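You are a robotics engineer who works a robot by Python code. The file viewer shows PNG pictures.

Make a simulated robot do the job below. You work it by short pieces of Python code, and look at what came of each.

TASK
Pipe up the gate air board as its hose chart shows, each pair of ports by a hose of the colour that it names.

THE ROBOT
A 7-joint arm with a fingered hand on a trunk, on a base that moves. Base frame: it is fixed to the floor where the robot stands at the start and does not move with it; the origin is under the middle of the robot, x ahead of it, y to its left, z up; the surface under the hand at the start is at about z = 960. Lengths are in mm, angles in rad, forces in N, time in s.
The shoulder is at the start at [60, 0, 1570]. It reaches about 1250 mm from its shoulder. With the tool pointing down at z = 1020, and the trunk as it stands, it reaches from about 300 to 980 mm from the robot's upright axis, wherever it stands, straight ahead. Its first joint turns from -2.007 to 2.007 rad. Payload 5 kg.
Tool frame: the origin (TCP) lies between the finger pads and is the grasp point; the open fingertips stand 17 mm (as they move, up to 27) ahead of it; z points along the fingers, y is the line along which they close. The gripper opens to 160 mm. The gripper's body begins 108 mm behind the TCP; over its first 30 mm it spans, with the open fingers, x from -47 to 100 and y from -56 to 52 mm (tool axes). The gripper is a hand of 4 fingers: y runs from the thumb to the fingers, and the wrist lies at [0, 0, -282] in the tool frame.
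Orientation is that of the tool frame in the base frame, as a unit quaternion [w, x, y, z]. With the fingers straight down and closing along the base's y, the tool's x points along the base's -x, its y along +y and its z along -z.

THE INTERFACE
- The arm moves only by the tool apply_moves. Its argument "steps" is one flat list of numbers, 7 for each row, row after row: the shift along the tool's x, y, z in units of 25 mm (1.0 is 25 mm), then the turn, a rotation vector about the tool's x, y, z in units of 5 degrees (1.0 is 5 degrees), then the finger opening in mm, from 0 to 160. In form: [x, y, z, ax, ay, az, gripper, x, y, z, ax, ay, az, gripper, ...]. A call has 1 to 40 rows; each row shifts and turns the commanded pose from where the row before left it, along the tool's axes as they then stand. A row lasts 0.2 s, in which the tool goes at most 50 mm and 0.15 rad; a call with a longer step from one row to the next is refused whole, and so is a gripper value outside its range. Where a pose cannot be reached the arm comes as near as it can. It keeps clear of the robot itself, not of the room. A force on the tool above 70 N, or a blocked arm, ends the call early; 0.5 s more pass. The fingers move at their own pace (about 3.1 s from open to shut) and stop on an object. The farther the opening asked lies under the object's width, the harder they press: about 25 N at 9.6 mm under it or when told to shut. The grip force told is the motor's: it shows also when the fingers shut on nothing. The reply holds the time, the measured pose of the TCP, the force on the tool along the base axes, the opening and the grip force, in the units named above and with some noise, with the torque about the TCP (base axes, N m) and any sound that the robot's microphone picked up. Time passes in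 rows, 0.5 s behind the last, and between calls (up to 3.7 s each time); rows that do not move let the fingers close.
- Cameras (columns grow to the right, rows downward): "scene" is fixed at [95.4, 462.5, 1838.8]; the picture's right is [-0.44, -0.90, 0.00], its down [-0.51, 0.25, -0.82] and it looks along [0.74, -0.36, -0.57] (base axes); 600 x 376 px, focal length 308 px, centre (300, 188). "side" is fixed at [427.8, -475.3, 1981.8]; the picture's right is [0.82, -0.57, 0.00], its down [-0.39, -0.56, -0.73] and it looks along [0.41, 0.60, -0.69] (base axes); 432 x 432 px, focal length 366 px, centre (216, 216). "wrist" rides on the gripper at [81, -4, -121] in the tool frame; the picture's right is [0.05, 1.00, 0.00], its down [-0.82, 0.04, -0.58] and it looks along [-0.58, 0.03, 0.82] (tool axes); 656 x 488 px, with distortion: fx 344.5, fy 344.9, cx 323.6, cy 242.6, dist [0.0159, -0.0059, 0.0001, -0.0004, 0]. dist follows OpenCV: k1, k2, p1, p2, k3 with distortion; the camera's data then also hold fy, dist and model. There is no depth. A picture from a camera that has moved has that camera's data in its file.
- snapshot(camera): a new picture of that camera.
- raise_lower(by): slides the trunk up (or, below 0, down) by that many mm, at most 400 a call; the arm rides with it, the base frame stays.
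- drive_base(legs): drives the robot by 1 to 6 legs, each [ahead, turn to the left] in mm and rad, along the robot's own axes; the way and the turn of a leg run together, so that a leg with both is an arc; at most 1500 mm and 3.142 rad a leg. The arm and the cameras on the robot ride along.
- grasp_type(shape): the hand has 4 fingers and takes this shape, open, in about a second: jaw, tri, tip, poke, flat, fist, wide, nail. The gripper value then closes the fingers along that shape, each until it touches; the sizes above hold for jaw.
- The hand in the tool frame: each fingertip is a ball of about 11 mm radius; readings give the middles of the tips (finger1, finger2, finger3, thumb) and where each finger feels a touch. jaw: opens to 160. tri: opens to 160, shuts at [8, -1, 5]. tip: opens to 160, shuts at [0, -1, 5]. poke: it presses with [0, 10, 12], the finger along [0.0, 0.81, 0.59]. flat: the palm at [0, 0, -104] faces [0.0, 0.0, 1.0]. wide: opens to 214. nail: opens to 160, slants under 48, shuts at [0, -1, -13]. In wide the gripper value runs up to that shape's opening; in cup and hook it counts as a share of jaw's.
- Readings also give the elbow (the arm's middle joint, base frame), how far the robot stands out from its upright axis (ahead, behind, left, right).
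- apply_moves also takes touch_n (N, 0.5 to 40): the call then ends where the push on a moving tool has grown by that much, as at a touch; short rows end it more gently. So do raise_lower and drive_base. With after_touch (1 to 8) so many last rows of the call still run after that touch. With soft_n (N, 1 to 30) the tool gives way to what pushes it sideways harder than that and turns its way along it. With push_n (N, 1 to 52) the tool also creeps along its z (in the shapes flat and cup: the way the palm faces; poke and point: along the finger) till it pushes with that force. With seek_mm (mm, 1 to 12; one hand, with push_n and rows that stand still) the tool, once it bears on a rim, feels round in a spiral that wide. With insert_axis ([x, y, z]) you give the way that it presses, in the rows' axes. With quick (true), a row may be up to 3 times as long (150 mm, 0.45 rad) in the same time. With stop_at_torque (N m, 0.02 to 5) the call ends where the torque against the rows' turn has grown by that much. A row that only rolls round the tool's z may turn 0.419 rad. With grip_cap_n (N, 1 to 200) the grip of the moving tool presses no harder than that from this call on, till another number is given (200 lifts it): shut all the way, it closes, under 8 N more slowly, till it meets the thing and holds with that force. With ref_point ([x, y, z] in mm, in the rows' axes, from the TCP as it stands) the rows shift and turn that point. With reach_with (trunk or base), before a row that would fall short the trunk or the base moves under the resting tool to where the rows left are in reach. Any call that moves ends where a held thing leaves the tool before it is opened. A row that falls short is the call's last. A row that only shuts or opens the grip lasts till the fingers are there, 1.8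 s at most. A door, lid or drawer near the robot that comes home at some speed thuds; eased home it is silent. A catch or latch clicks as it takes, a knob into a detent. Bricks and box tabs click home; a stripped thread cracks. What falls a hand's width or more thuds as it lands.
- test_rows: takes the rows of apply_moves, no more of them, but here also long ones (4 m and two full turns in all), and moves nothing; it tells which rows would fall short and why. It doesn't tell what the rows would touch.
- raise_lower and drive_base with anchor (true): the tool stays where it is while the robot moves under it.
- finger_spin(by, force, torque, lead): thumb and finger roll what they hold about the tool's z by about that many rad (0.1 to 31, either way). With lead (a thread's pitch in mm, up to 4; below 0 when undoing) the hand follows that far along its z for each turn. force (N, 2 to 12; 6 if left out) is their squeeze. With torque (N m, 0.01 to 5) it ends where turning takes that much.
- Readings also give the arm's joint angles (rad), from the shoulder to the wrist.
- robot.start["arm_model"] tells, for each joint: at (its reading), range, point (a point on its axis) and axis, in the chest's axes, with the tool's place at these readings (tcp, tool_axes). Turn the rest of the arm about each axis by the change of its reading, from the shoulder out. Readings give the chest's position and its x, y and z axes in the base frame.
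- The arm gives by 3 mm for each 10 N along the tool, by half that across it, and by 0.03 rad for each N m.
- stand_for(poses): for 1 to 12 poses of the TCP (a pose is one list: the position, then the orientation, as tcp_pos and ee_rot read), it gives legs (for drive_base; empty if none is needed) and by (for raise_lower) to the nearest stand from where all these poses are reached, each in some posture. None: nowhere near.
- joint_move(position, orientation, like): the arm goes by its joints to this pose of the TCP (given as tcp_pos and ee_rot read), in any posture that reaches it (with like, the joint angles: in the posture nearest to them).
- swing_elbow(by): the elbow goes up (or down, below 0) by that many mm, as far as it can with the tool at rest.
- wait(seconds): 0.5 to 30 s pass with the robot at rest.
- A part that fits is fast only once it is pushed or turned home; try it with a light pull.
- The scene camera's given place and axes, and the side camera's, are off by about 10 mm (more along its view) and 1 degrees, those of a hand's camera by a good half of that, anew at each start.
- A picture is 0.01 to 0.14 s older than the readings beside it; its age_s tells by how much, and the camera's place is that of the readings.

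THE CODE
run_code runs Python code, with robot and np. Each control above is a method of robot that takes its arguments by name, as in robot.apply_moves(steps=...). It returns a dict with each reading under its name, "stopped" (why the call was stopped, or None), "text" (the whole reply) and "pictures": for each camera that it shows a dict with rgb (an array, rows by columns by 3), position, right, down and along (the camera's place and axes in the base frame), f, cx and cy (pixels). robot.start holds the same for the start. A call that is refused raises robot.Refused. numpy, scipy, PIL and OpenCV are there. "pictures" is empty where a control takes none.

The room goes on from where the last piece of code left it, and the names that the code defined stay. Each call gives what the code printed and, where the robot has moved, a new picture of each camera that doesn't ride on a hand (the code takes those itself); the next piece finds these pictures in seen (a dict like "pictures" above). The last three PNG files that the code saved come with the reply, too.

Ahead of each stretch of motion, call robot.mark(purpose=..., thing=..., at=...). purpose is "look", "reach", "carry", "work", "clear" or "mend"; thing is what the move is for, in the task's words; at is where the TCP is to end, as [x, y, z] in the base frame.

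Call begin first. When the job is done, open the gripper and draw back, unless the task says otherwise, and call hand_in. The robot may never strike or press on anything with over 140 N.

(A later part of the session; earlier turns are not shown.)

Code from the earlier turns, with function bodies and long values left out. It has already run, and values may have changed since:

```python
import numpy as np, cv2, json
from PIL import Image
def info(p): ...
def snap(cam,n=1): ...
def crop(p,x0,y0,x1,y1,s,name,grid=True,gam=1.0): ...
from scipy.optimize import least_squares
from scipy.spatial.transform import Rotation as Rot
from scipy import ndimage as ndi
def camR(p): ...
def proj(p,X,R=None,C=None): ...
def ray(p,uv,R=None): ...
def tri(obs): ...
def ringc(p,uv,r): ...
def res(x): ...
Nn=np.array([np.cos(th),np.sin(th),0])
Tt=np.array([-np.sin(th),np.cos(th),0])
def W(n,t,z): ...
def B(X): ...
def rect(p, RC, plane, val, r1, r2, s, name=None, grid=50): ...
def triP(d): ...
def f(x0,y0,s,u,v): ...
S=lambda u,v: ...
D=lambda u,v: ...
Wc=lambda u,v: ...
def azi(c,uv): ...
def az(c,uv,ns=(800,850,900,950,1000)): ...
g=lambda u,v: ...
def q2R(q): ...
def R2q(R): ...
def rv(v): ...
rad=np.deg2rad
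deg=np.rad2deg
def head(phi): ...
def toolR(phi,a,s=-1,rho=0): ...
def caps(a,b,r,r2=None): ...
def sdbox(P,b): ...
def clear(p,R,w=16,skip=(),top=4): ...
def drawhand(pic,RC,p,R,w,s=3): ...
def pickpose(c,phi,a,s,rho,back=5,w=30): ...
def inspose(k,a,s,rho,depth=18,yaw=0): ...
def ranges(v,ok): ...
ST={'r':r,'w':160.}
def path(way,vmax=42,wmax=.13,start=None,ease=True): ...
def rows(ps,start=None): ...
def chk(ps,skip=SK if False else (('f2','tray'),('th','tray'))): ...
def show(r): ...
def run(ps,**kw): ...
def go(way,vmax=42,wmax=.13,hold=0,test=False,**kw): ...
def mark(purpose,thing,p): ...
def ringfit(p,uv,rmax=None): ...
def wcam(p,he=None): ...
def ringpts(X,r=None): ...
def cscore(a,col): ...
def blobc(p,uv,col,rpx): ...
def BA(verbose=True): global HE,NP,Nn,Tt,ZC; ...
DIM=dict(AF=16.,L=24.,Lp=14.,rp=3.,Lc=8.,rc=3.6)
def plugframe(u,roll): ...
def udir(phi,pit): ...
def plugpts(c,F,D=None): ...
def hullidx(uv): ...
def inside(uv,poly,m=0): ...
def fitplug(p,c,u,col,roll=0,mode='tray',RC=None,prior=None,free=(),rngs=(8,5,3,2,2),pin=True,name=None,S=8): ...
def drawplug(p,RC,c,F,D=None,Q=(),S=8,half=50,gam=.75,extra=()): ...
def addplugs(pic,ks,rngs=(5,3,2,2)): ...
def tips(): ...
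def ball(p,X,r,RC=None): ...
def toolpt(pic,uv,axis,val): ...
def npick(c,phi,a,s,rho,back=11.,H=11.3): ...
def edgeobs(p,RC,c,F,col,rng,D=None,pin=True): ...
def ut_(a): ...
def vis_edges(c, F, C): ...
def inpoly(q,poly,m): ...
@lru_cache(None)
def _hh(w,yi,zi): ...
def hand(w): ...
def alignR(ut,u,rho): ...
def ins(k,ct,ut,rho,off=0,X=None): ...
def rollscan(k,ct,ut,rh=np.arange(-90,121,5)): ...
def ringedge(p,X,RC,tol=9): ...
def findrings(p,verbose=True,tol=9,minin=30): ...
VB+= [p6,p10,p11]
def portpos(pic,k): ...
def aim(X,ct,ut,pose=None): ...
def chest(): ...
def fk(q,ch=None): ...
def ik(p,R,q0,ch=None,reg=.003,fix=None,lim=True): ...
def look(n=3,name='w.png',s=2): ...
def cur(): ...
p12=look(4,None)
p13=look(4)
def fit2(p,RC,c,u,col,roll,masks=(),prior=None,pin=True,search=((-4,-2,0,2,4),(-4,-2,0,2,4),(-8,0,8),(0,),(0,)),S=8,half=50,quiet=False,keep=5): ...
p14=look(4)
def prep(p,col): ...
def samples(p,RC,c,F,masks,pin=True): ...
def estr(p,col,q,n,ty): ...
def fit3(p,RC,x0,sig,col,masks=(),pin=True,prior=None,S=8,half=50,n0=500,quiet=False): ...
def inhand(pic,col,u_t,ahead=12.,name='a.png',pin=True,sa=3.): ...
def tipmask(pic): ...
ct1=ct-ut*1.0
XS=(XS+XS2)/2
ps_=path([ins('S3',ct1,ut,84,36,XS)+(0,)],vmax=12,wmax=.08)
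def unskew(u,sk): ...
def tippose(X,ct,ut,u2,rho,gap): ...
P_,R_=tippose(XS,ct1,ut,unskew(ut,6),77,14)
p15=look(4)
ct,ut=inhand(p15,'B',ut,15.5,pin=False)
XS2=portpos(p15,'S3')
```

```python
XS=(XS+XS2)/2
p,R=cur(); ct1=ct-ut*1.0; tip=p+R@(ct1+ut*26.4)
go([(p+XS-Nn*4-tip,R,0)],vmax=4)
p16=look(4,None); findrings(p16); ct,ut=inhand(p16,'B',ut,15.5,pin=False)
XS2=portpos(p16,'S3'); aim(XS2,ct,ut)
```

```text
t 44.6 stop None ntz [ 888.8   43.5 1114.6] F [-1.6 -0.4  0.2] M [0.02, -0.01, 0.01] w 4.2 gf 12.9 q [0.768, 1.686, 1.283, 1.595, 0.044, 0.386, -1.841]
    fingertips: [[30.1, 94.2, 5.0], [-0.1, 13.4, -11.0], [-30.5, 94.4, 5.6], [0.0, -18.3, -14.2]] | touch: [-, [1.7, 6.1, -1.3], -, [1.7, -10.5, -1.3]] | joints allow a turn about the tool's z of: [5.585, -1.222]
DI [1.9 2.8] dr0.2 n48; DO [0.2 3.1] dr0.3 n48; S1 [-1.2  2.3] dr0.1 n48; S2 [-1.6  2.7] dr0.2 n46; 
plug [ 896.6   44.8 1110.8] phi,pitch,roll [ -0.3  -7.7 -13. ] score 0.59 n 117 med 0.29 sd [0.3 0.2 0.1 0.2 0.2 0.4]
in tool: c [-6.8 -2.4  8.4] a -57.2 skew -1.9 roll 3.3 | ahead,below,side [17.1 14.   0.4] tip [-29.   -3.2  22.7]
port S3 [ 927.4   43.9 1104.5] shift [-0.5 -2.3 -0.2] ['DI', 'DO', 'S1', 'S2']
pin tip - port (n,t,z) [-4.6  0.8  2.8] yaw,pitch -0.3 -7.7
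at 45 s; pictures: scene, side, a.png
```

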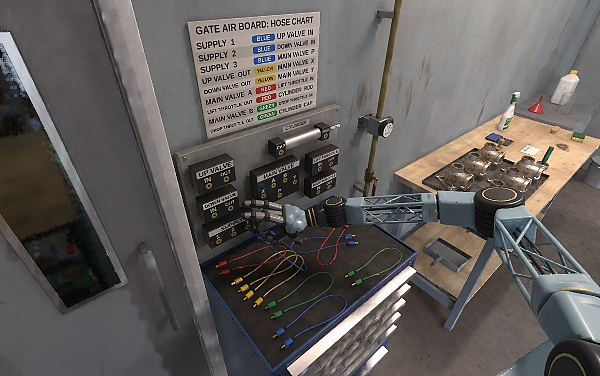

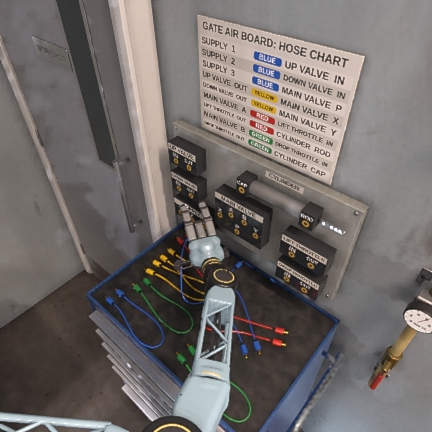

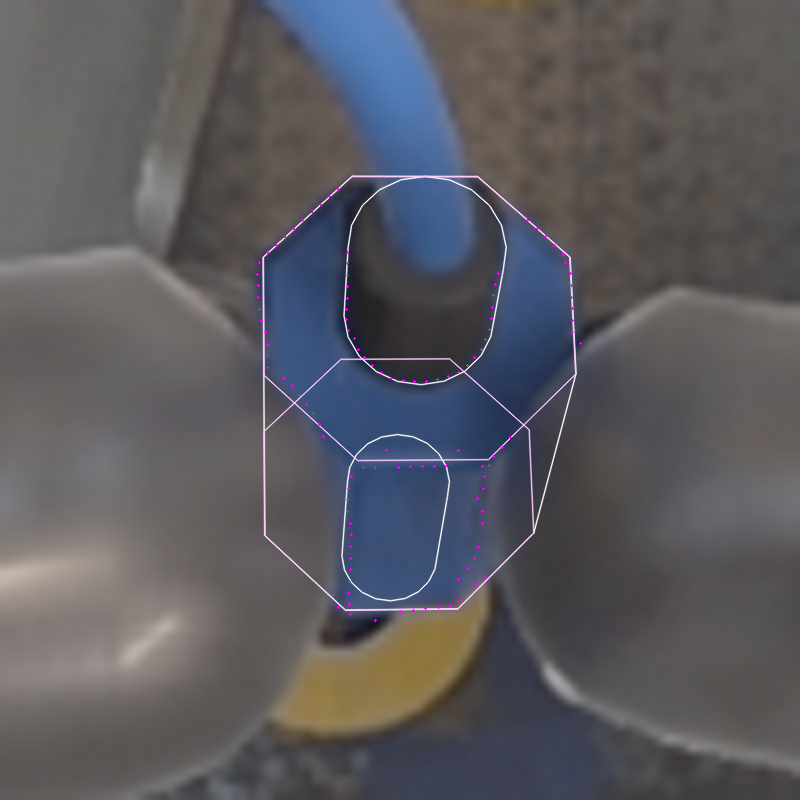

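```python
for i in range(4):
    r=robot.wait(seconds=0.5); ST['r']=r; print(r['time'],r['tcp_pos'],r['width'],r['grasp_force'],r['fingertips'][1],r['fingertips'][3],r.get('touch'),r.get('mean force'))
p17=look(3,None); findrings(p17); ct,ut=inhand(p17,'B',ut,16,pin=False)
XS2=portpos(p17,'S3'); aim(XS2,ct,ut)
```

```text
45.1 [852.6, 254.7, 1114.5] 4.2 13.0 [-0.1, 13.4, -11.0] [0.0, -18.3, -14.2] [None, [1.9, 6.4, -0.8], None, [2.0, -9.9, -1.1]] [-0.15, 0.41, -0.4]
45.6 [852.6, 254.7, 1114.4] 4.2 12.8 [-0.1, 13.4, -11.0] [0.0, -18.3, -14.2] [None, [1.3, 6.1, -1.0], None, [3.0, -9.6, -1.1]] [-0.06, 0.39, -0.25]
46.1 [852.6, 254.7, 1114.4] 4.2 12.9 [-0.1, 13.4, -11.0] [0.0, -18.3, -14.2] [None, [2.4, 6.2, -1.4], None, [1.9, -10.4, -1.0]] [-0.24, -0.3, 0.01]
46.6 [852.6, 254.6, 1114.4] 4.2 12.9 [-0.1, 13.4, -11.0] [0.0, -18.3, -14.2] [None, [1.9, 6.5, -0.1], None, [1.2, -10.2, -1.5]] [-0.31, -0.09, -0.33]
DI [1.5 2.9] dr0.2 n48; DO [-0.2  3.3] dr0.3 n48; S1 [-1.4  2.5] dr0.1 n48; S2 [-1.8  2.9] dr0.1 n45; 
plug [ 896.7   44.7 1110.6] phi,pitch,roll [ -0.4  -7.8 -13.1] score 0.6 n 119 med 0.28 sd [0.3 0.2 0.1 0.2 0.2 0.4]
in tool: c [-6.9 -2.4  8.4] a -57.3 skew -1.9 roll 3.4 | ahead,below,side [17.1 14.   0.3] tip [-29.1  -3.3  22.7]
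port S3 [ 927.5   43.8 1104.4] shift [-0.5 -2.4 -0.3] ['DI', 'DO', 'S1', 'S2']
pin tip - port (n,t,z) [-4.6  0.7  2.7] yaw,pitch -0.4 -7.8
at 47 s; pictures: scene, side, a.png
```

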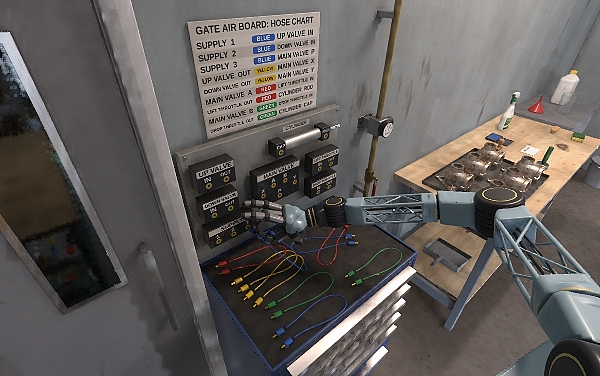

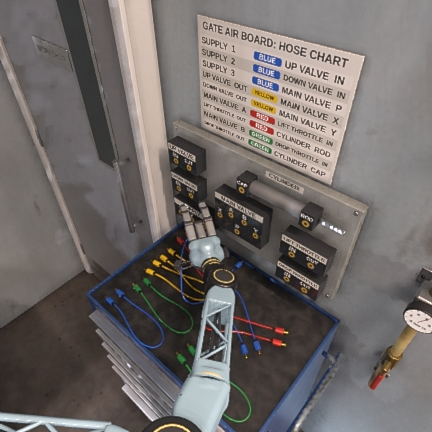

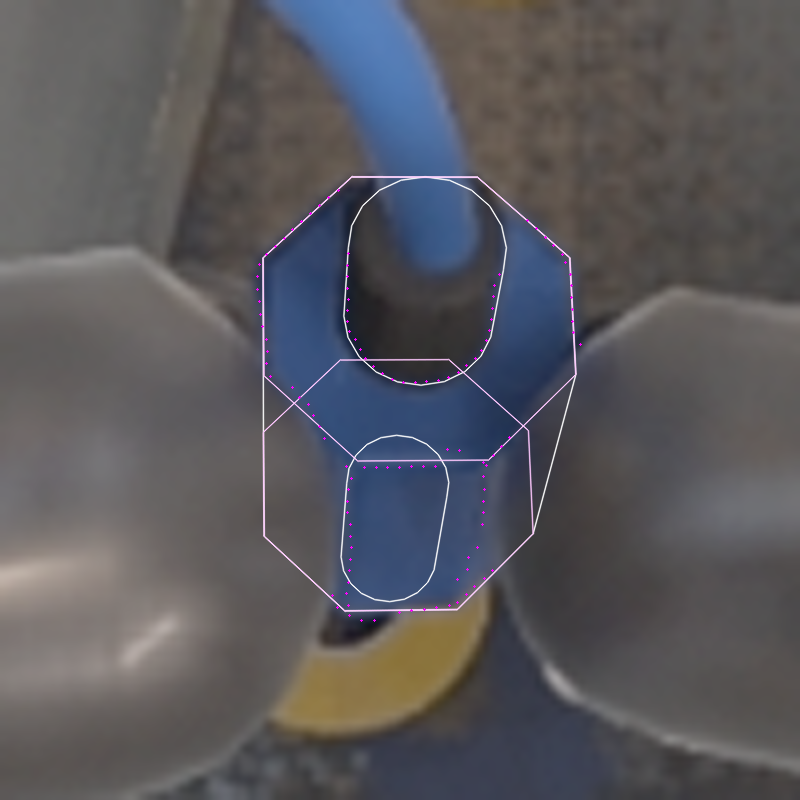

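```python
for pic in(p12,p13,p14,p15,p17): findrings(pic,False)
VB+=[p12,p13,p14,p15,p17]; BA()
findrings(p17); ct,ut=inhand(p17,'B',ut,16,pin=False,name=None); XS=portpos(p17,'S3'); aim(XS,ct,ut)
ct1=ct-ut*1.0
rollscan('S3',ct1,ut,np.arange(76,92,2))
```

```text
cost 55.8 of 432 HE [-0.0077  0.001   0.0063  2.0294 -2.5337  4.7413] sd [0.0012 0.0013 0.0013 0.3973 0.3876 0.6541 0.0016 0.4713 0.5353] plane [  0.24   927.0629 968.2883]
[[ 0.0015 -0.001   0.0001 -0.261  -0.2811 -0.0801]
 [-0.0004  0.0003  0.0006 -0.1019 -0.112  -0.2085]
 [ 0.0002  0.0008 -0.0002  0.26   -0.0046 -0.0426]
 [-0.0009  0.0014 -0.0004  0.4565  0.2664 -0.1927]
 [-0.001  -0.001   0.0007 -0.515   0.331  -0.055 ]
 [-0.0003  0.0002 -0.     -0.1555  0.2032  0.529 ]
 [ 0.0008 -0.0003 -0.0002  0.2428 -0.4276 -0.6152]
 [ 0.0005  0.0009 -0.      0.5646 -0.2392  0.1643]
 [-0.001  -0.0009 -0.     -0.3081  0.5555  0.4602]
 [-0.0001  0.0002  0.     -0.0495  0.214  -0.4696]
 [ 0.0007 -0.0004 -0.0004 -0.0458 -0.5546  0.6374]]
{'UI': [927.1, 153.9, 1324.0], 'UO': [927.1, 98.0, 1324.0], 'DI': [927.1, 154.3, 1214.3], 'DO': [927.1, 98.4, 1214.1], 'S1': [927.1, 156.5, 1104.3], 'S2': [927.1, 101.6, 1104.2], 'S3': [927.1, 46.8, 1104.2], 'X': [926.9, -25.5, 1204.1], 'A': [927.0, -68.2, 1229.7], 'B': [927.1, -118.2, 1229.3], 'Y': [927.1, -161.2, 1203.6], 'P': [927.0, -93.1, 1175.7], 'CAP': [927.0, -103.3, 1344.8], 'ROD': [927.1, -303.4, 1344.2], 'LI': [927.1, -283.3, 1213.3], 'LO': [927.1, -343.0, 1213.2], 'TI': [927.1, -283.6, 1102.9], 'TO': [927.1, -343.2, 1102.6], 'R1a': [952.4, 149.4, 968.0], 'R1b': [913.6, 158.4, 968.1], 'Y1a': [854.3, 142.7, 968.2], 'Y1b': [815.8, 142.8, 968.4], 'Y2a': [780.8, 145.5, 968.2], 'Y2b': [741.5, 138.1, 968.2], 'G1a': [705.6, 109.6, 968.3], 'G1b': [666.5, 114.0, 968.4], 'B1a': [617.2, 143.7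, 968.2], 'B1b': [577.5, 143.3, 968.4], 'B2a': [952.6, -127.6, 968.5], 'B2b': [913.2, -129.4, 968.4], 'R2a': [847.1, -330.8, 968.5], 'R2b': [811.2, -347.0, 968.4], 'B3a': [764.2, -308.2, 968.1], 'B3b': [731.1, -286.2, 968.1], 'G2a': [631.1, -173.7, 968.5], 'G2b': [591.7, -168.8, 968.4]}
DI [1.  0.9] dr0.1 n48; DO [1.1 1.3] dr0.2 n48; S1 [0.2 0.7] dr0.0 n48; S2 [0.1 0.9] dr0.1 n45; 
plug [ 895.9   46.8 1111.1] phi,pitch,roll [ -0.4  -7.8 -13.1] score 0.57 n 117 med 0.3 sd [0.3 0.2 0.1 0.2 0.2 0.4]
in tool: c [-5.8 -1.8  8.7] a -57.4 skew -2.0 roll 3.4 | ahead,below,side [16.3 14.9  0.8] tip [-28.   -2.8  22.9]
port S3 [ 926.9   46.  1104.5] shift [-0.2 -0.8  0.3] ['DI', 'DO', 'S1', 'S2']
pin tip - port (n,t,z) [-4.8  0.6  3. ] yaw,pitch -0.4 -7.8
S3 76:-2(f3-DOWN) 78:-1(f3-DOWN) 80:3(f3-DOWN) 82:6 84:10 86:10 88:8 90:6
at 47 s; pictures: none, as the robot has not moved
```

```python
p,R=cur(); tt=ct1+ut*26.4; R1=alignR(ut,Nn,84)
ps_=[]
for k in(.35,.7,1.):
    Rk=R@rv(Rot.from_matrix(R.T@R1).as_rotvec()*k); tip=(p+R@tt)*(1-k)+(XS-Nn*4.5)*k; ps_.append((tip-Rk@tt,Rk,0))
ps_.append(ps_[-1])
for g_ in np.arange(2.5,-18,-2): ps_.append((XS-Nn*g_-R1@tt,R1,0))
mark('work','blue hose plug into SUPPLY 3',ps_[-2][0])
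run(ps_,touch_n=8)
p18=look(3); findrings(p18); ct2,ut2=inhand(p18,'B',ut,16,pin=False); aim(portpos(p18,'S3'),ct2,ut2)
```

```text
t 50.1 stop None ntz [ 909.7   43.8 1108.5] F [-4.3 -0.6  1.1] M [-0.01, -0.02, 0.05] w 3.2 gf 13.0 q [0.754, 1.829, 1.372, 1.499, -0.009, 0.456, -1.976]
    fingertips: [[30.1, 94.2, 5.0], [0.1, 12.9, -8.6], [-30.5, 94.4, 5.6], [0.0, -18.3, -14.2]] | touch: [-, [2.5, 6.9, -0.1], -, [5.4, -8.4, -2.6]] | joints allow a turn about the tool's z of: [5.76, -0.175]
DI [-0.1 -0.7] dr0.0 n48; DO [ 0.3 -0.9] dr0.1 n32; S1 [-0.2 -0.3] dr-0.0 n48; S2 [-0.  -0.5] dr0.0 n42; 
plug [ 911.9   48.9 1102.5] phi,pitch,roll [ 12.2  -1.  -24.4] score 0.21 n 38 med 0.22 sd [0.9 0.7 0.1 0.3 0.3 0.7]
in tool: c [ 1.1 -3.6  6.4] a -45.2 skew -1.5 roll 17.0 | ahead,below,side [11.8 13.4 -0.9] tip [-17.6  -4.3  25. ]
port S3 [ 927.    47.  1104.1] shift [-0.1  0.2 -0.1] ['DI', 'DO', 'S1', 'S2']
pin tip - port (n,t,z) [10.7  7.4 -2.1] yaw,pitch 12.2 -1.0
at 50 s; pictures: scene, side, w.png, a.png
```

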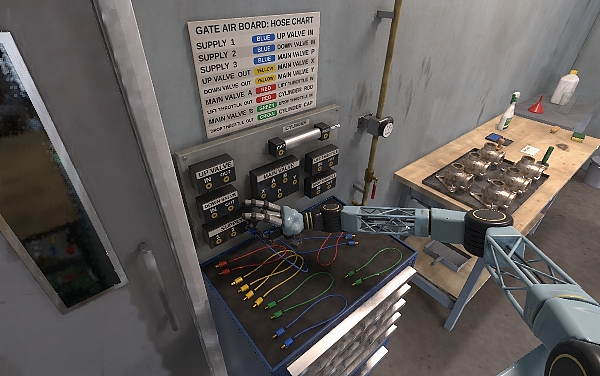

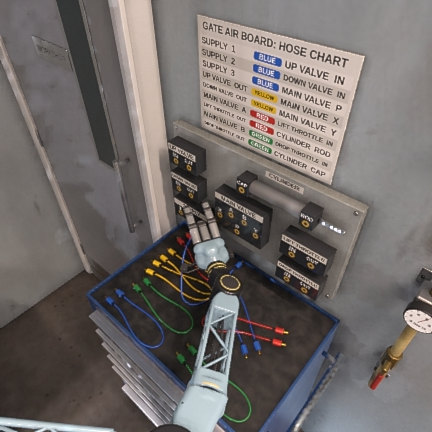

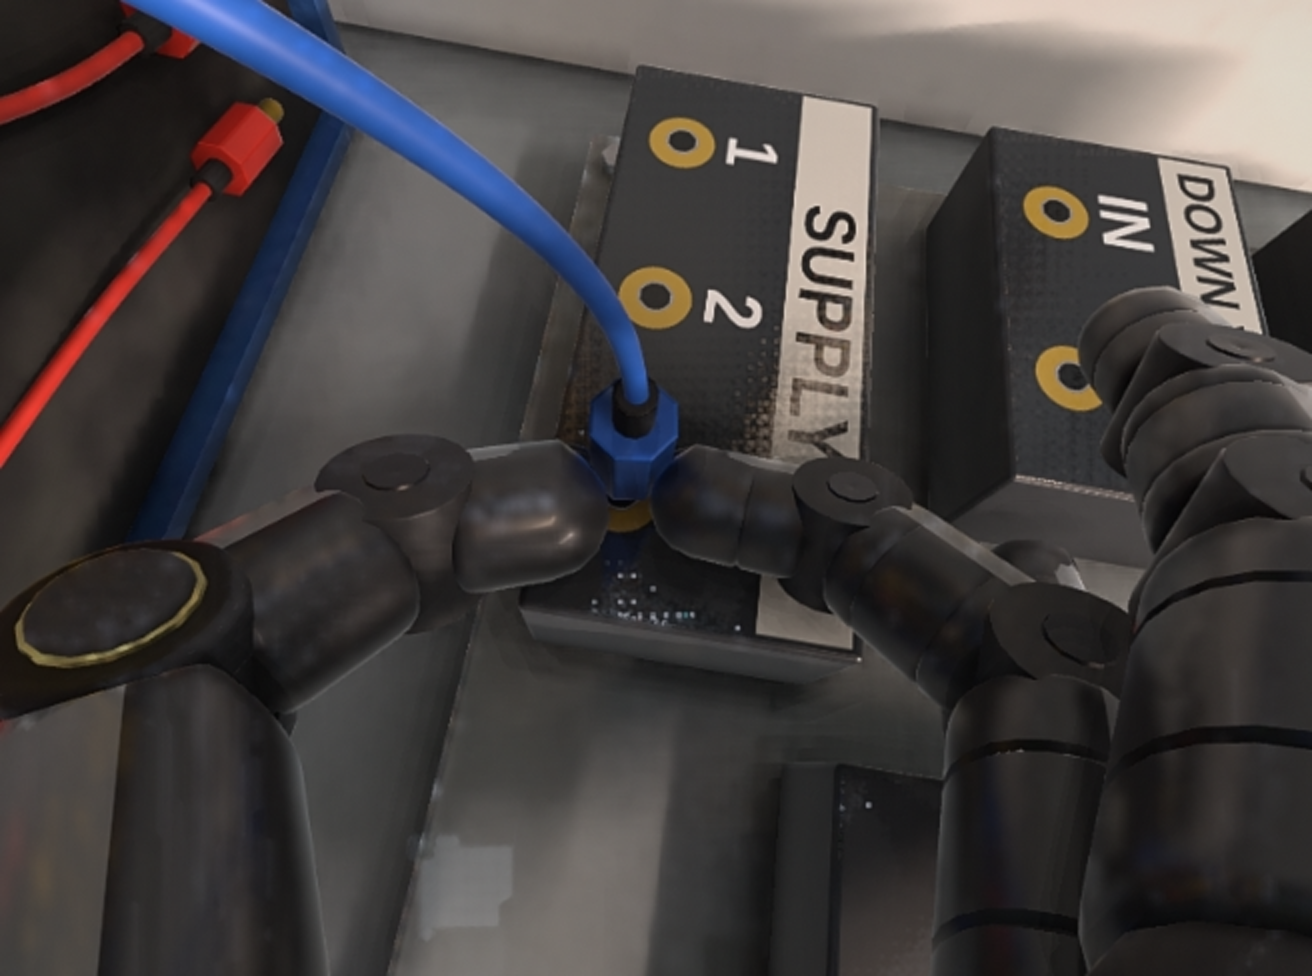

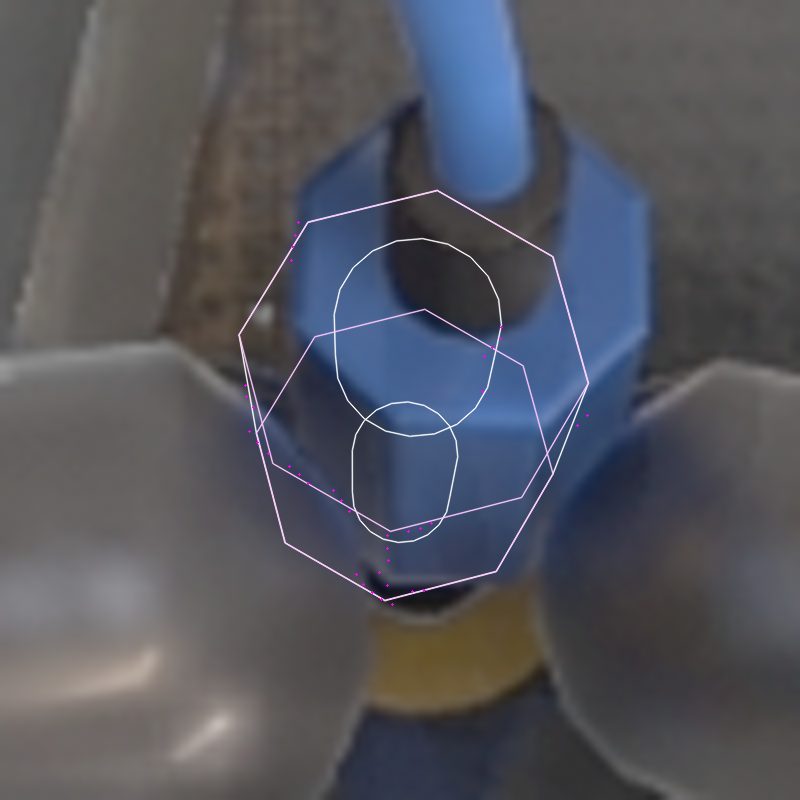

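```python
def freefit(pic,col,c,phi,pit,roll=0,sig=(4,2,2,6,6,15),pin=False,name='a.png',mask=True,n0=500):
    c,F,im=fit3(pic,wcam(pic),np.r_[c,phi,pit,roll],sig,col,tipmask(pic) if mask else (),pin,n0=n0)
    if name: Image.fromarray(im).save(name)
    return c,F
XS=portpos(p18,'S3')
c,F=freefit(p18,'B',XS-Nn*26+Tt*2,0,0,-5,sig=(6,3,3,6,6,15))
print('tip-port',B(c+F[:,0]*26.4-XS).round(1)); p,R=p18['tcp']; g=(p18['tips'][1]+p18['tips'][3])/2; print('tips mid',B(p+R@g-XS).round(1))
ims=[crop(snap('scene',4),225,205,275,255,12,None),crop(snap('side',4),180,205,230,255,12,None)]
Image.fromarray(np.hstack(ims)).save('b.png')
```

```text
port S3 [ 927.    47.  1104.1] shift [-0.1  0.2 -0.1] ['DI', 'DO', 'S1', 'S2']
plug [ 900.    46.4 1105.3] phi,pitch,roll [ 2.6  1.3 -7.8] score 0.68 n 151 med 0.26 sd [0.2 0.2 0.1 0.2 0.2 0.4]
tip-port [-0.6  0.6  1.8]
tips mid [-23.8 -13.5   0.9]
at 50 s; pictures: a.png, b.png
```

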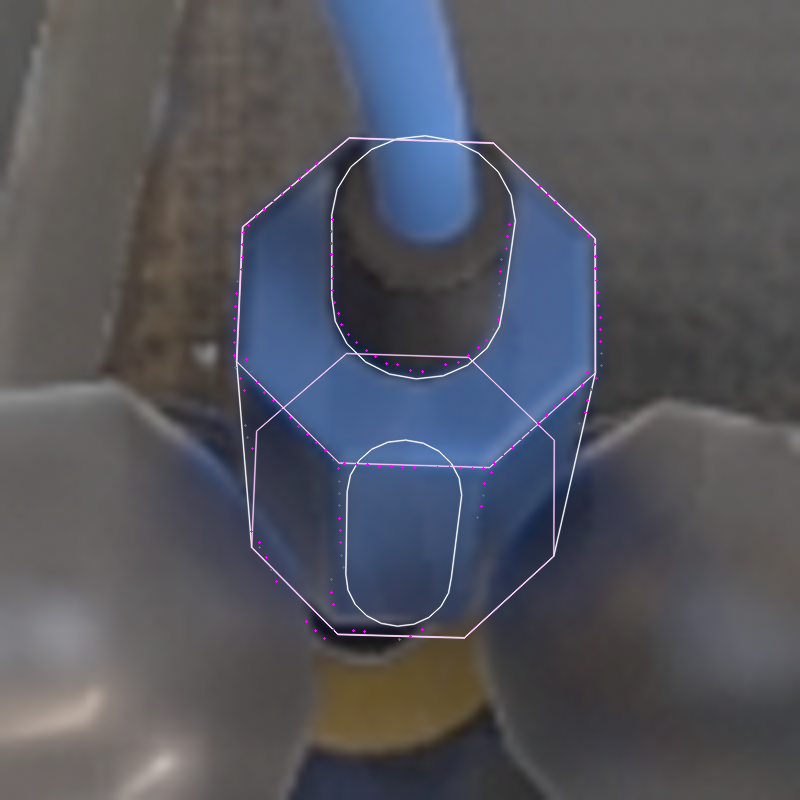

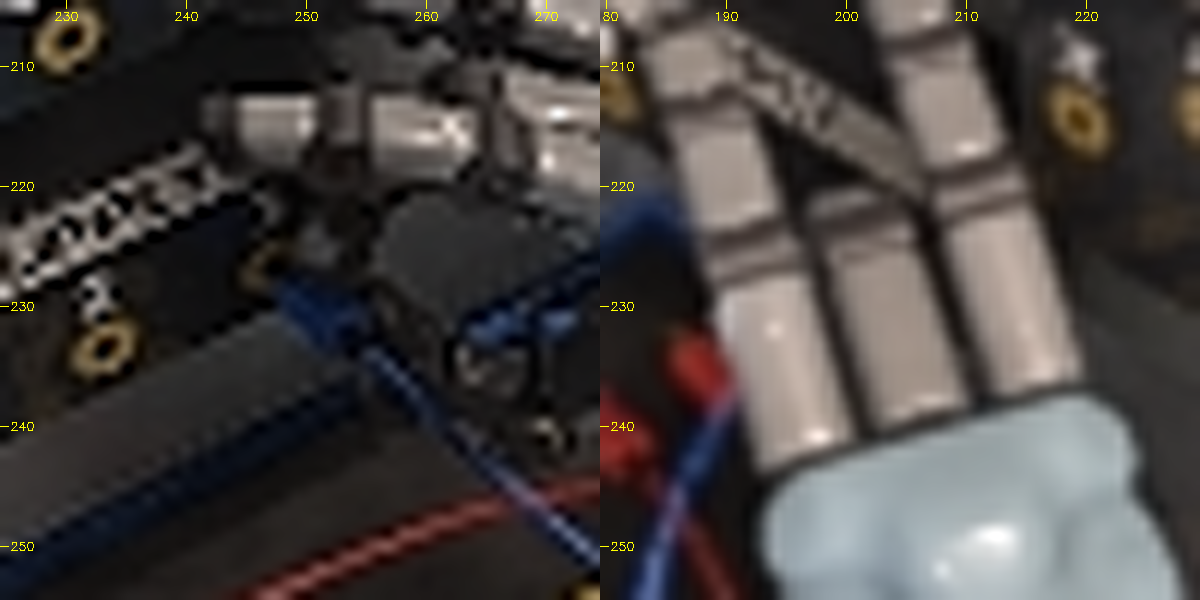

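```python
p,R=cur(); tip=c+F[:,0]*26.4; d=XS-tip; d-=Nn*(d@Nn)
ps_=[(p-Nn*2.2,R,0),(p-Nn*2.2+d,R,0),(p-Nn*2.2+d,R,0)]+[(p+Nn*k+d,R,0) for k in np.arange(-1,9.1,1.25)]
print(clear(*ps_[-1][:2],10))
mark('mend','blue hose plug into SUPPLY 3',ps_[-1][0])
run(ps_,touch_n=3)
p19=look(3,None); findrings(p19); XS=portpos(p19,'S3')
c,F=freefit(p19,'B',XS-Nn*21,0,0,-8,sig=(5,1.5,1.5,4,4,10))
print('tip-port',B(c+F[:,0]*26.4-XS).round(1)); p,R=p19['tcp']; g=(p19['tips'][1]+p19['tips'][3])/2; print('tips mid',B(p+R@g-XS).round(1))
```

```text
[(0.8, 'f3', 'MAIN'), (3.4, 'nails', 'SUP'), (6.5, 'th', 'SUP'), (7.4, 'f2', 'SUP')]
t 52.2 stop stopped in row 7: the force on the tool changed by as much as was asked; the commanded pose now lies on the row's line, as far along as the tool got ntz [ 910.2   43.7 1104.8] F [-0.5  0.  -0.4] M [-0.02, -0.05, -0.01] w 3.7 gf 12.6 q [0.754, 1.833, 1.37, 1.497, -0.01, 0.454, -1.976]
    fingertips: [[30.1, 94.2, 5.0], [0.1, 12.9, -8.6], [-30.5, 94.4, 5.6], [0.0, -18.3, -14.2]] | touch: [-, [3.7, 5.5, 1.0], -, [4.6, -9.0, -2.7]] | joints allow a turn about the tool's z of: [5.76, 0.0] | stopped in row 7: the force on the tool changed by as much as was asked; the commanded pose now lies on the row's line, as far along as the tool got
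DI [-2.   0.5] dr-0.0 n48; DO(bad) [-1.7  0.3] dr0.1 n28; S1 [-1.4  1.2] dr-0.1 n48; S2 [-1.2  0.9] dr-0.0 n48; 
port S3 [ 927.7   46.5 1103.6] shift [ 0.6 -0.3 -0.6] ['DI', 'S1', 'S2']
plug [ 900.7   45.5 1102.5] phi,pitch,roll [ 5.6  0.1 -8.7] score 0.65 n 137 med 0.26 sd [0.2 0.2 0.1 0.2 0.3 0.4]
tip-port [-0.7  1.6 -1.1]
tips mid [-23.3 -13.6  -1.6]
at 52 s; pictures: scene, side, a.png
```

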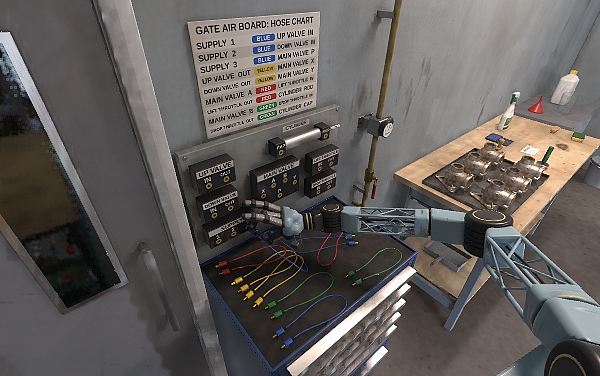

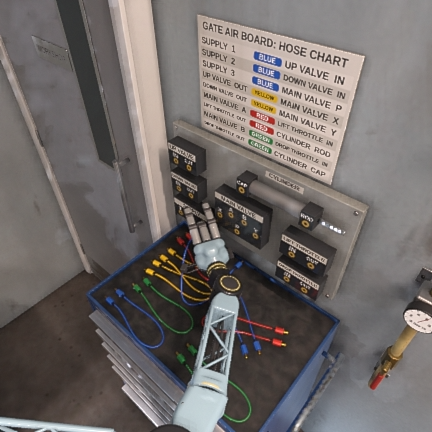

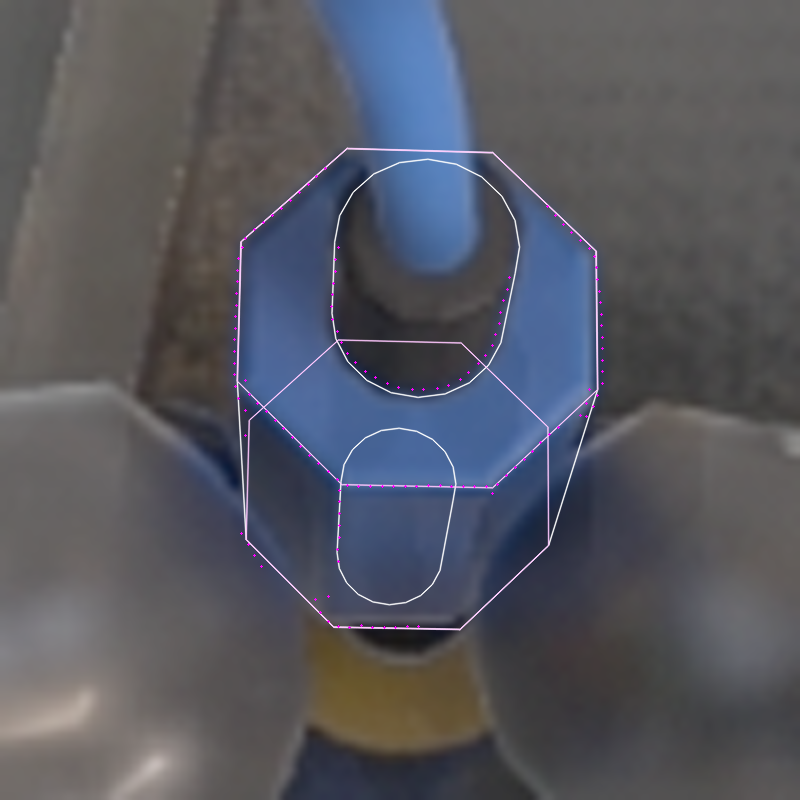

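```python
DIM['rc']=3.55
def polish(p,RC,c,F,col,masks,pin,S=8,half=50):
    a=p['rgb'].astype(np.float32); Y=.3*a[...,0]+.55*a[...,1]+.15*a[...,2]; Gx=ndi.gaussian_filter(Y,.55,order=(0,1));Gy=ndi.gaussian_filter(Y,.55,order=(1,0))
    ub=B(F[:,0]); F0=plugframe(F[:,0],0); x=np.r_[c,deg(np.arctan2(ub[1],ub[0])),deg(np.arcsin(ub[2])),deg(np.arctan2(F[:,1]@F0[:,2],F[:,1]@F0[:,1]))]; x0=x.copy()
    un=lambda x:(x[:3],plugframe(udir(x[3],x[4]),rad(x[5])))
    for rg in(1.75,1.5,1.25,1.):
        I,J,K,ty,q,n=samples(p,RC,*un(x),masks,pin); s=np.arange(-rg-.25,rg+.3,.25); P=q[:,None]+n[:,None]*s[None,:,None]
        mc=lambda A:ndi.map_coordinates(A,[P[...,1],P[...,0]],order=3,mode='nearest')
        e=np.abs(mc(Gx)*n[:,:1]+mc(Gy)*n[:,1:]); ii=e.argmax(1); em=e.max(1); ok=(ii>0)&(ii<len(s)-1)&(em>2); i2=np.clip(ii,1,len(s)-2); ar=np.arange(len(I))
        off=s[i2]+.125*(e[ar,i2-1]-e[ar,i2+1])/np.minimum(e[ar,i2-1]-2*e[ar,i2]+e[ar,i2+1],-1e-6); Q=(q+n*off[:,None])[ok]; I,J,K,n=I[ok],J[ok],K[ok],n[ok]; wt=np.tanh(em[ok]/5)
        def res(y):
            uv=proj(p,np.vstack(plugpts(*un(y))),*RC); return np.r_[((uv[I]*(1-K)+uv[J]*K-Q)*n).sum(1)/.3*wt,(y-x0)/[1,1,1,1,1,2]]
        so=least_squares(res,x,loss='soft_l1',max_nfev=10); x=so.x
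    c,F=un(x); print(' polished',B(c).round(1),x[3:].round(1),'n',len(Q),'med',(np.median(np.abs(so.fun[:len(Q)]))*.3).round(2))
    return c,F,drawplug(p,RC,c,F,None,Q,S,half,.6)
def measure(pic,k,col,c,F,pin=False,sig=(1.5,1,1,3,3,6),name='a.png',n0=120):
    findrings(pic); X=portpos(pic,k); ub=B(F[:,0]); F0=plugframe(F[:,0],0)
    x0=np.r_[c,deg(np.arctan2(ub[1],ub[0])),deg(np.arcsin(ub[2])),deg(np.arctan2(F[:,1]@F0[:,2],F[:,1]@F0[:,1]))]
    c,F,im=fit3(pic,wcam(pic),x0,sig,col,tipmask(pic),pin,n0=n0); c,F,im=polish(pic,wcam(pic),c,F,col,tipmask(pic),pin)
    im=drawplug(pic,wcam(pic),c,F,None,(),8,50,.6,extra=[proj(pic,ringpts(X,r_),*wcam(pic)) for r_ in(3.7,9.5)])
    if name: Image.fromarray(im).save(name)
    p,R=pic['tcp']; g=(pic['tips'][1]+pic['tips'][3])/2; tip=c+F[:,0]*26.4
    print('tip-port',B(tip-X).round(1),'ahead',((c-p-R@g)@F[:,0]).round(1))
    return X,c,F
X,c,F=measure(p19,'S3','B',c,F,name='b.png')
p,R=cur(); d=X-(c+F[:,0]*26.4); d-=Nn*(d@Nn); print(B(d))
run([(p-Nn*1.2,R,0),(p-Nn*1.2+d,R,0),(p-Nn*1.2+d,R,0)])
p20=look(3,None); X,c,F=measure(p20,'S3','B',c+cur()[0]-p,F)
```

```text
DI [-2.   0.5] dr-0.0 n48; DO(bad) [-1.7  0.3] dr0.1 n28; S1 [-1.4  1.2] dr-0.1 n48; S2 [-1.2  0.9] dr-0.0 n48; 
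port S3 [ 927.7   46.5 1103.6] shift [ 0.6 -0.3 -0.6] ['DI', 'S1', 'S2']
plug [ 900.4   45.4 1102.5] phi,pitch,roll [ 5.8  0.2 -8.8] score 0.67 n 139 med 0.19 sd [0.2 0.2 0.1 0.2 0.3 0.4]
 polished [ 901.5   45.8 1102. ] [ 5.8 -1.6 -9.4] n 130 med 0.16
tip-port [ 0.1  1.9 -2.3] ahead -1.6
[ 0.         -1.94886989  2.26229496]
t 52.9 stop None ntz [ 909.4   39.6 1105.9] F [ 0.1  0.3 -0.5] M [0.02, -0.02, 0.01] w 3.5 gf 13.1 q [0.757, 1.827, 1.37, 1.501, -0.009, 0.456, -1.974]
    fingertips: [[30.1, 94.2, 5.0], [0.1, 12.9, -8.6], [-30.5, 94.4, 5.6], [0.0, -18.3, -14.2]] | touch: [-, [3.4, 6.5, -0.1], -, [3.6, -9.4, -3.0]] | joints allow a turn about the tool's z of: [5.76, 0.0]
DI [-2.4 -1.9] dr-0.1 n48; DO [-2.5 -2.7] dr-0.0 n31; S1 [-1.1 -1.5] dr-0.1 n48; S2 [-1.2 -2.4] dr-0.1 n48; 
port S3 [ 927.4   48.3 1103.3] shift [ 0.3  1.5 -0.9] ['DI', 'DO', 'S1', 'S2']
plug [ 900.1   44.8 1103.7] phi,pitch,roll [ 6.2  0.5 -7.8] score 0.68 n 152 med 0.19 sd [0.2 0.1 0.1 0.1 0.2 0.4]
 polished [ 901.4   45.5 1103.4] [ 7.1 -0.7 -8.3] n 130 med 0.19
tip-port [ 0.1  0.4 -0.2] ahead -0.6
at 53 s; pictures: scene, side, b.png, a.png
```

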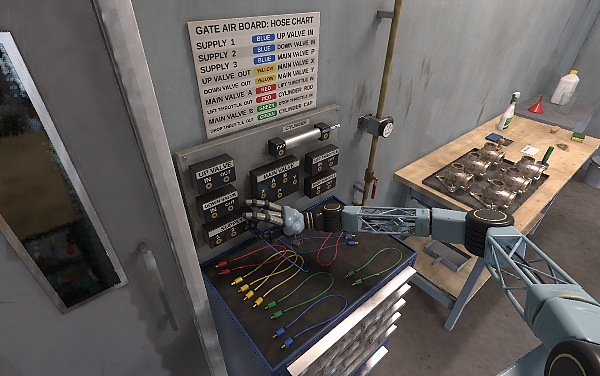

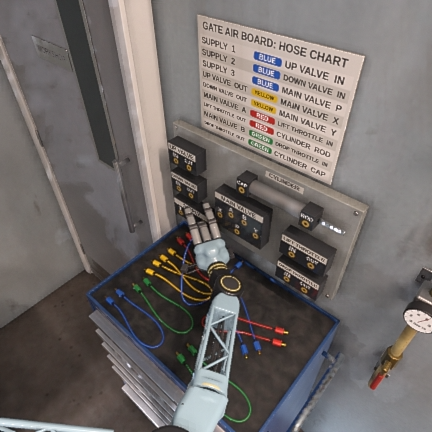

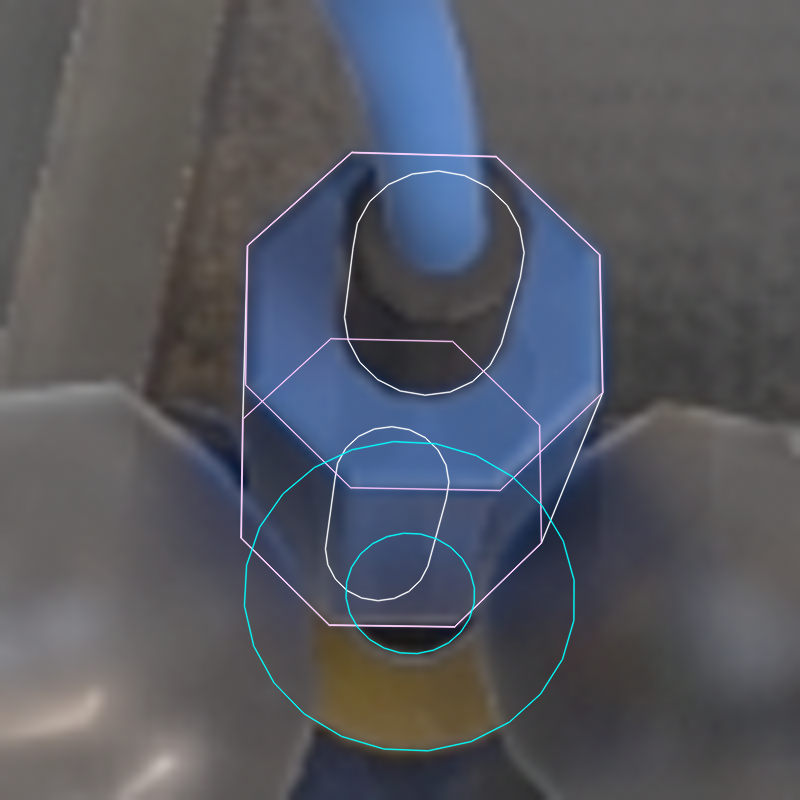

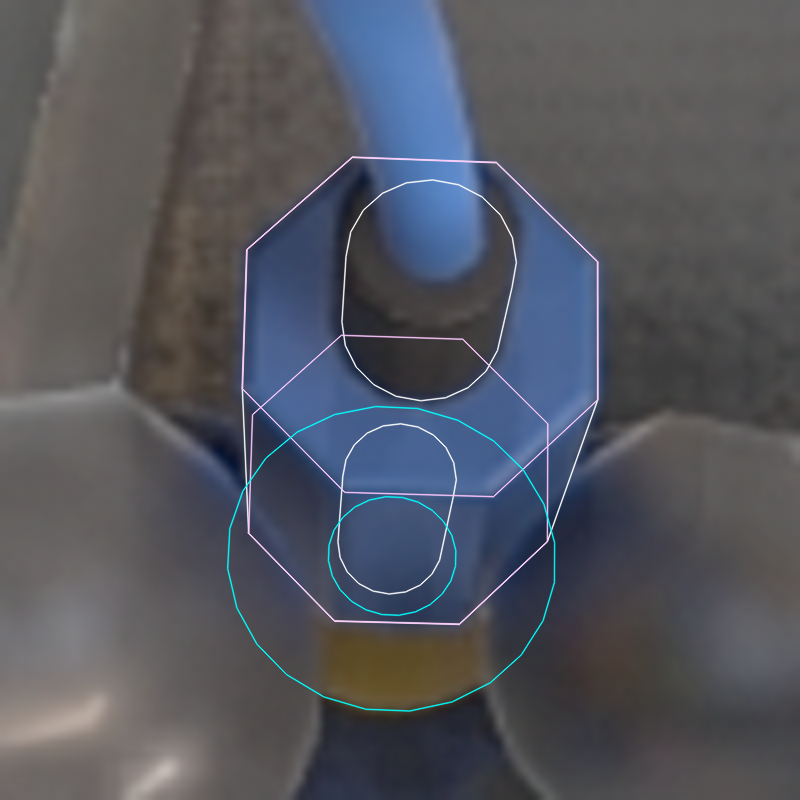

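```python
p,R=cur()
run([(p+Nn*k+Tt*max(0,k-3)*.1,R,0) for k in np.arange(1.25,10.1,1.25)],touch_n=3)
p21=look(3,None); X,c,F=measure(p21,'S3','B',c+cur()[0]-p,F,sig=(3,1,1,4,4,6),n0=250)
```

```text
t 54.1 stop stopped in row 4: the force on the tool changed by as much as was asked; the commanded pose now lies on the row's line, as far along as the tool got ntz [ 911.9   41.6 1107.1] F [0.2 0.8 0.4] M [-0.01, -0.01, -0.01] w 3.9 gf 13.1 q [0.754, 1.829, 1.372, 1.494, -0.01, 0.457, -1.972]
    fingertips: [[30.1, 94.2, 5.0], [0.3, 12.4, -11.3], [-30.5, 94.4, 5.6], [0.4, -19.2, -12.0]] | touch: [-, [3.6, 5.0, -0.8], -, [3.4, -10.9, -0.1]] | joints allow a turn about the tool's z of: [5.76, 0.0] | stopped in row 4: the force on the tool changed by as much as was asked; the commanded pose now lies on the row's line, as far along as the tool got
DI [1.7 0.6] dr0.0 n48; DO(bad) [2.3 0.6] dr0.1 n29; S1 [1.8 1.1] dr-0.0 n48; S2 [2.1 1. ] dr0.0 n48; 
port S3 [ 927.3   46.5 1105.3] shift [ 0.2 -0.2  1.1] ['DI', 'S1', 'S2']
plug [ 901.3   42.7 1103.8] phi,pitch,roll [ 8.9  5.4 -1.9] score 0.67 n 129 med 0.16 sd [0.2 0.2 0.  0.1 0.2 0.4]
 polished [ 903.2   43.6 1103.8] [ 9.2  5.2 -2.4] n 119 med 0.19
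tip-port [1.8 1.3 0.9] ahead 0.5
at 54 s; pictures: scene, side, a.png
```

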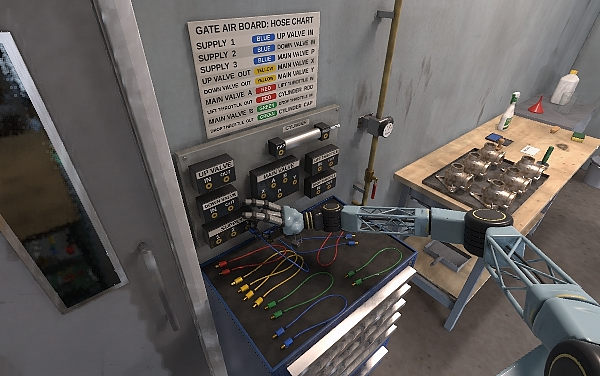

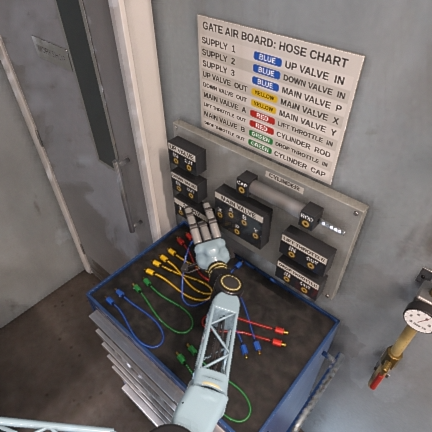

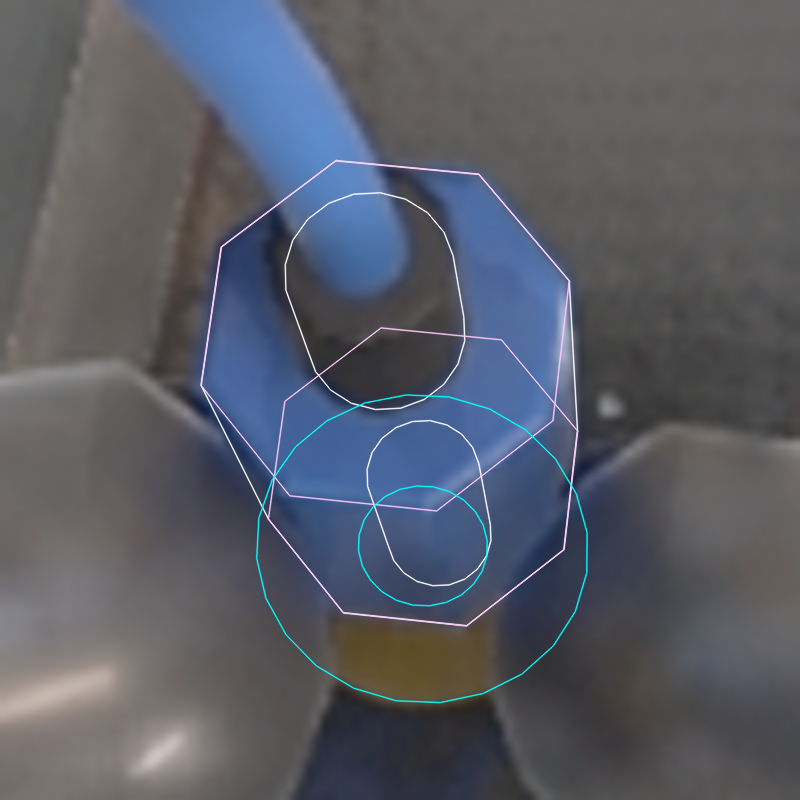

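```python
p,R=cur(); u=F[:,0]; tip=c+u*25.5; w_=np.cross(u,Nn); w_*=np.arcsin(np.linalg.norm(w_))/np.linalg.norm(w_)
ps_=[(tip+rv(w_*k)@(p-tip)-Nn*.5,rv(w_*k)@R,0) for k in(.25,.5,.75,1,1)]
print(clear(*ps_[-1][:2],10))
run(ps_)
p22=look(4,None); X,c,F=measure(p22,'S3','B',tip+rv(w_)@(c-tip),rv(w_)@F,sig=(2,1,1,4,4,6),n0=250)
```

```text
[(6.3, 'f3', 'MAIN'), (12.1, 'nails', 'SUP'), (14.6, 'f3', 'DOWN'), (14.9, 'f3', 'board')]
t 55.7 stop None ntz [ 909.3   43.6 1109.4] F [ 0.4 -1.  -0.2] M [-0.07, -0.02, 0.02] w 3.8 gf 13.7 q [0.789, 1.801, 1.351, 1.635, 0.028, 0.199, -1.904]
    fingertips: [[30.1, 94.2, 5.0], [0.3, 12.4, -11.3], [-30.5, 94.4, 5.6], [0.4, -19.2, -12.0]] | touch: [-, [4.8, 4.9, -1.1], -, [2.3, -11.0, -0.4]] | joints allow a turn about the tool's z of: [5.934, -0.349]
DI [ 1.  -0.3] dr0.1 n48; S1 [ 0.6 -0. ] dr0.0 n48; S2 [ 0.7 -0.1] dr0.0 n48; 
port S3 [ 927.    46.8 1104.5] shift [-0.1  0.   0.3] ['DI', 'S1', 'S2']
plug [ 899.6   45.9 1106.2] phi,pitch,roll [-0.   0.6 -0.4] score 0.68 n 134 med 0.15 sd [0.2 0.1 0.  0.1 0.2 0.4]
 polished [ 903.5   47.  1105.9] [-0.1  0.4  0.9] n 119 med 0.19
tip-port [2.9 0.1 1.6] ahead 2.8
at 56 s; pictures: scene, side, a.png
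```

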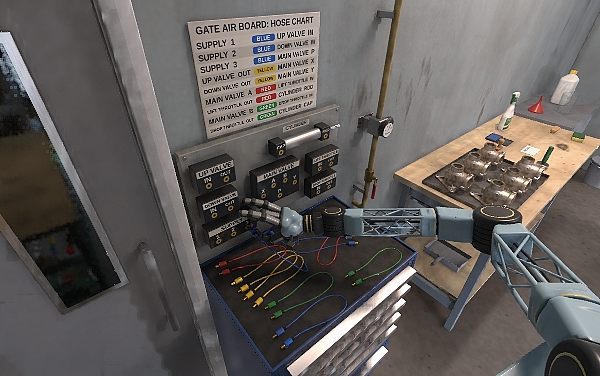

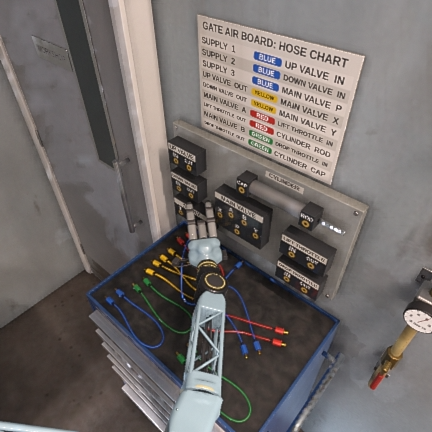

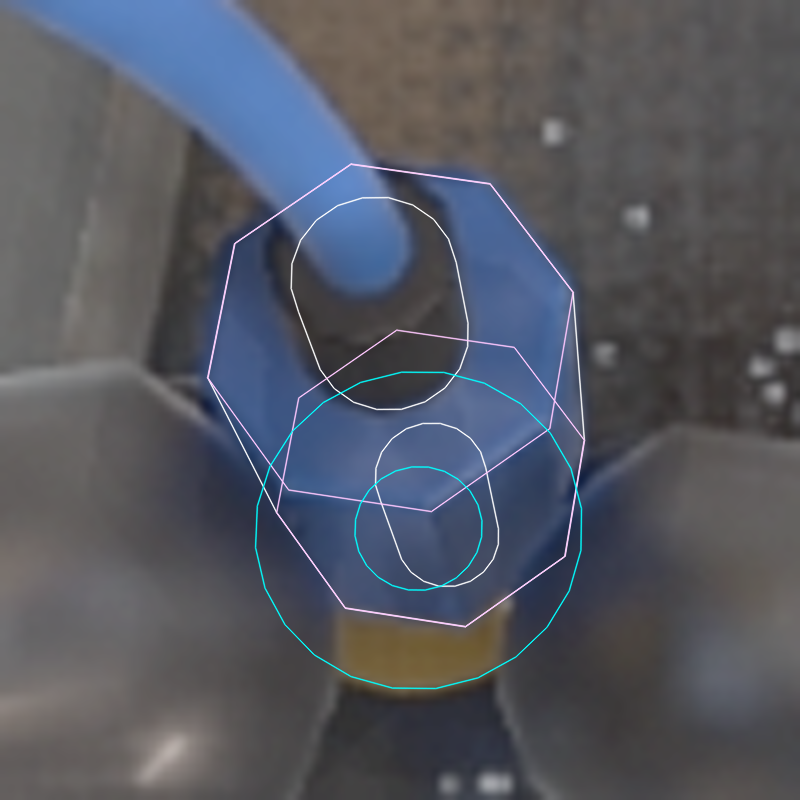

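```python
def measure(pic,k,col,c,F,pin=False,sig=(1.5,1,1,3,3,6),name='a.png',n0=120,half=50):
    findrings(pic); X=portpos(pic,k); ub=B(F[:,0]); F0=plugframe(F[:,0],0)
    x0=np.r_[c,deg(np.arctan2(ub[1],ub[0])),deg(np.arcsin(ub[2])),deg(np.arctan2(F[:,1]@F0[:,2],F[:,1]@F0[:,1]))]
    c,F,im=fit3(pic,wcam(pic),x0,sig,col,tipmask(pic),pin,n0=n0)
    im=drawplug(pic,wcam(pic),c,F,None,(),int(400/half),half,.6,extra=[proj(pic,ringpts(X,r_),*wcam(pic)) for r_ in(3.7,9.5)])
    if name: Image.fromarray(im).save(name)
    p,R=pic['tcp']; g=(pic['tips'][1]+pic['tips'][3])/2; tip=c+F[:,0]*26.4
    print('tip-port',B(tip-X).round(1),'ahead',((c-p-R@g)@F[:,0]).round(1))
    return X,c,F
p,R=cur(); d=W(0,.6,-1.8)
run([(p+d-Nn*.5,R,0),(p+d-Nn*.5,R,0)]+[(p+d+Nn*k,R,0) for k in np.arange(1.,10.1,1.25)],touch_n=3)
p23=look(3,None); X,c,F=measure(p23,'S3','B',c-Nn*3+cur()[0]-p,F,sig=(3,1,1,4,4,6),n0=250)
```

```text
t 57.9 stop stopped in row 8: the force on the tool changed by as much as was asked; the commanded pose now lies on the row's line, as far along as the tool got ntz [ 913.5   44.6 1107.8] F [ 0.2 -0.4 -0.1] M [-0.04, 0.0, -0.01] w 3.8 gf 12.9 q [0.78, 1.805, 1.353, 1.621, 0.024, 0.202, -1.902]
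    fingertips: [[30.1, 94.2, 5.0], [0.3, 12.4, -11.3], [-30.5, 94.4, 5.6], [0.4, -19.2, -12.0]] | touch: [-, [2.8, 4.6, -0.9], -, [2.8, -11.4, -0.2]] | joints allow a turn about the tool's z of: [5.934, -0.349] | stopped in row 8: the force on the tool changed by as much as was asked; the commanded pose now lies on the row's line, as far along as the tool got
DI [ 2.  -3.1] dr0.1 n48; S1 [ 0.5 -2.9] dr0.1 n48; S2 [ 0.6 -2.5] dr0.2 n48; 
port S3 [ 926.2   47.7 1104.4] shift [-0.9  0.9  0.2] ['DI', 'S1', 'S2']
plug [ 902.    48.2 1104.6] phi,pitch,roll [-2.3  0.3 -1.8] score 0.68 n 137 med 0.19 sd [0.2 0.1 0.  0.1 0.2 0.4]
tip-port [ 2.2 -0.5  0.3] ahead -2.3
at 58 s; pictures: scene, side, a.png
```

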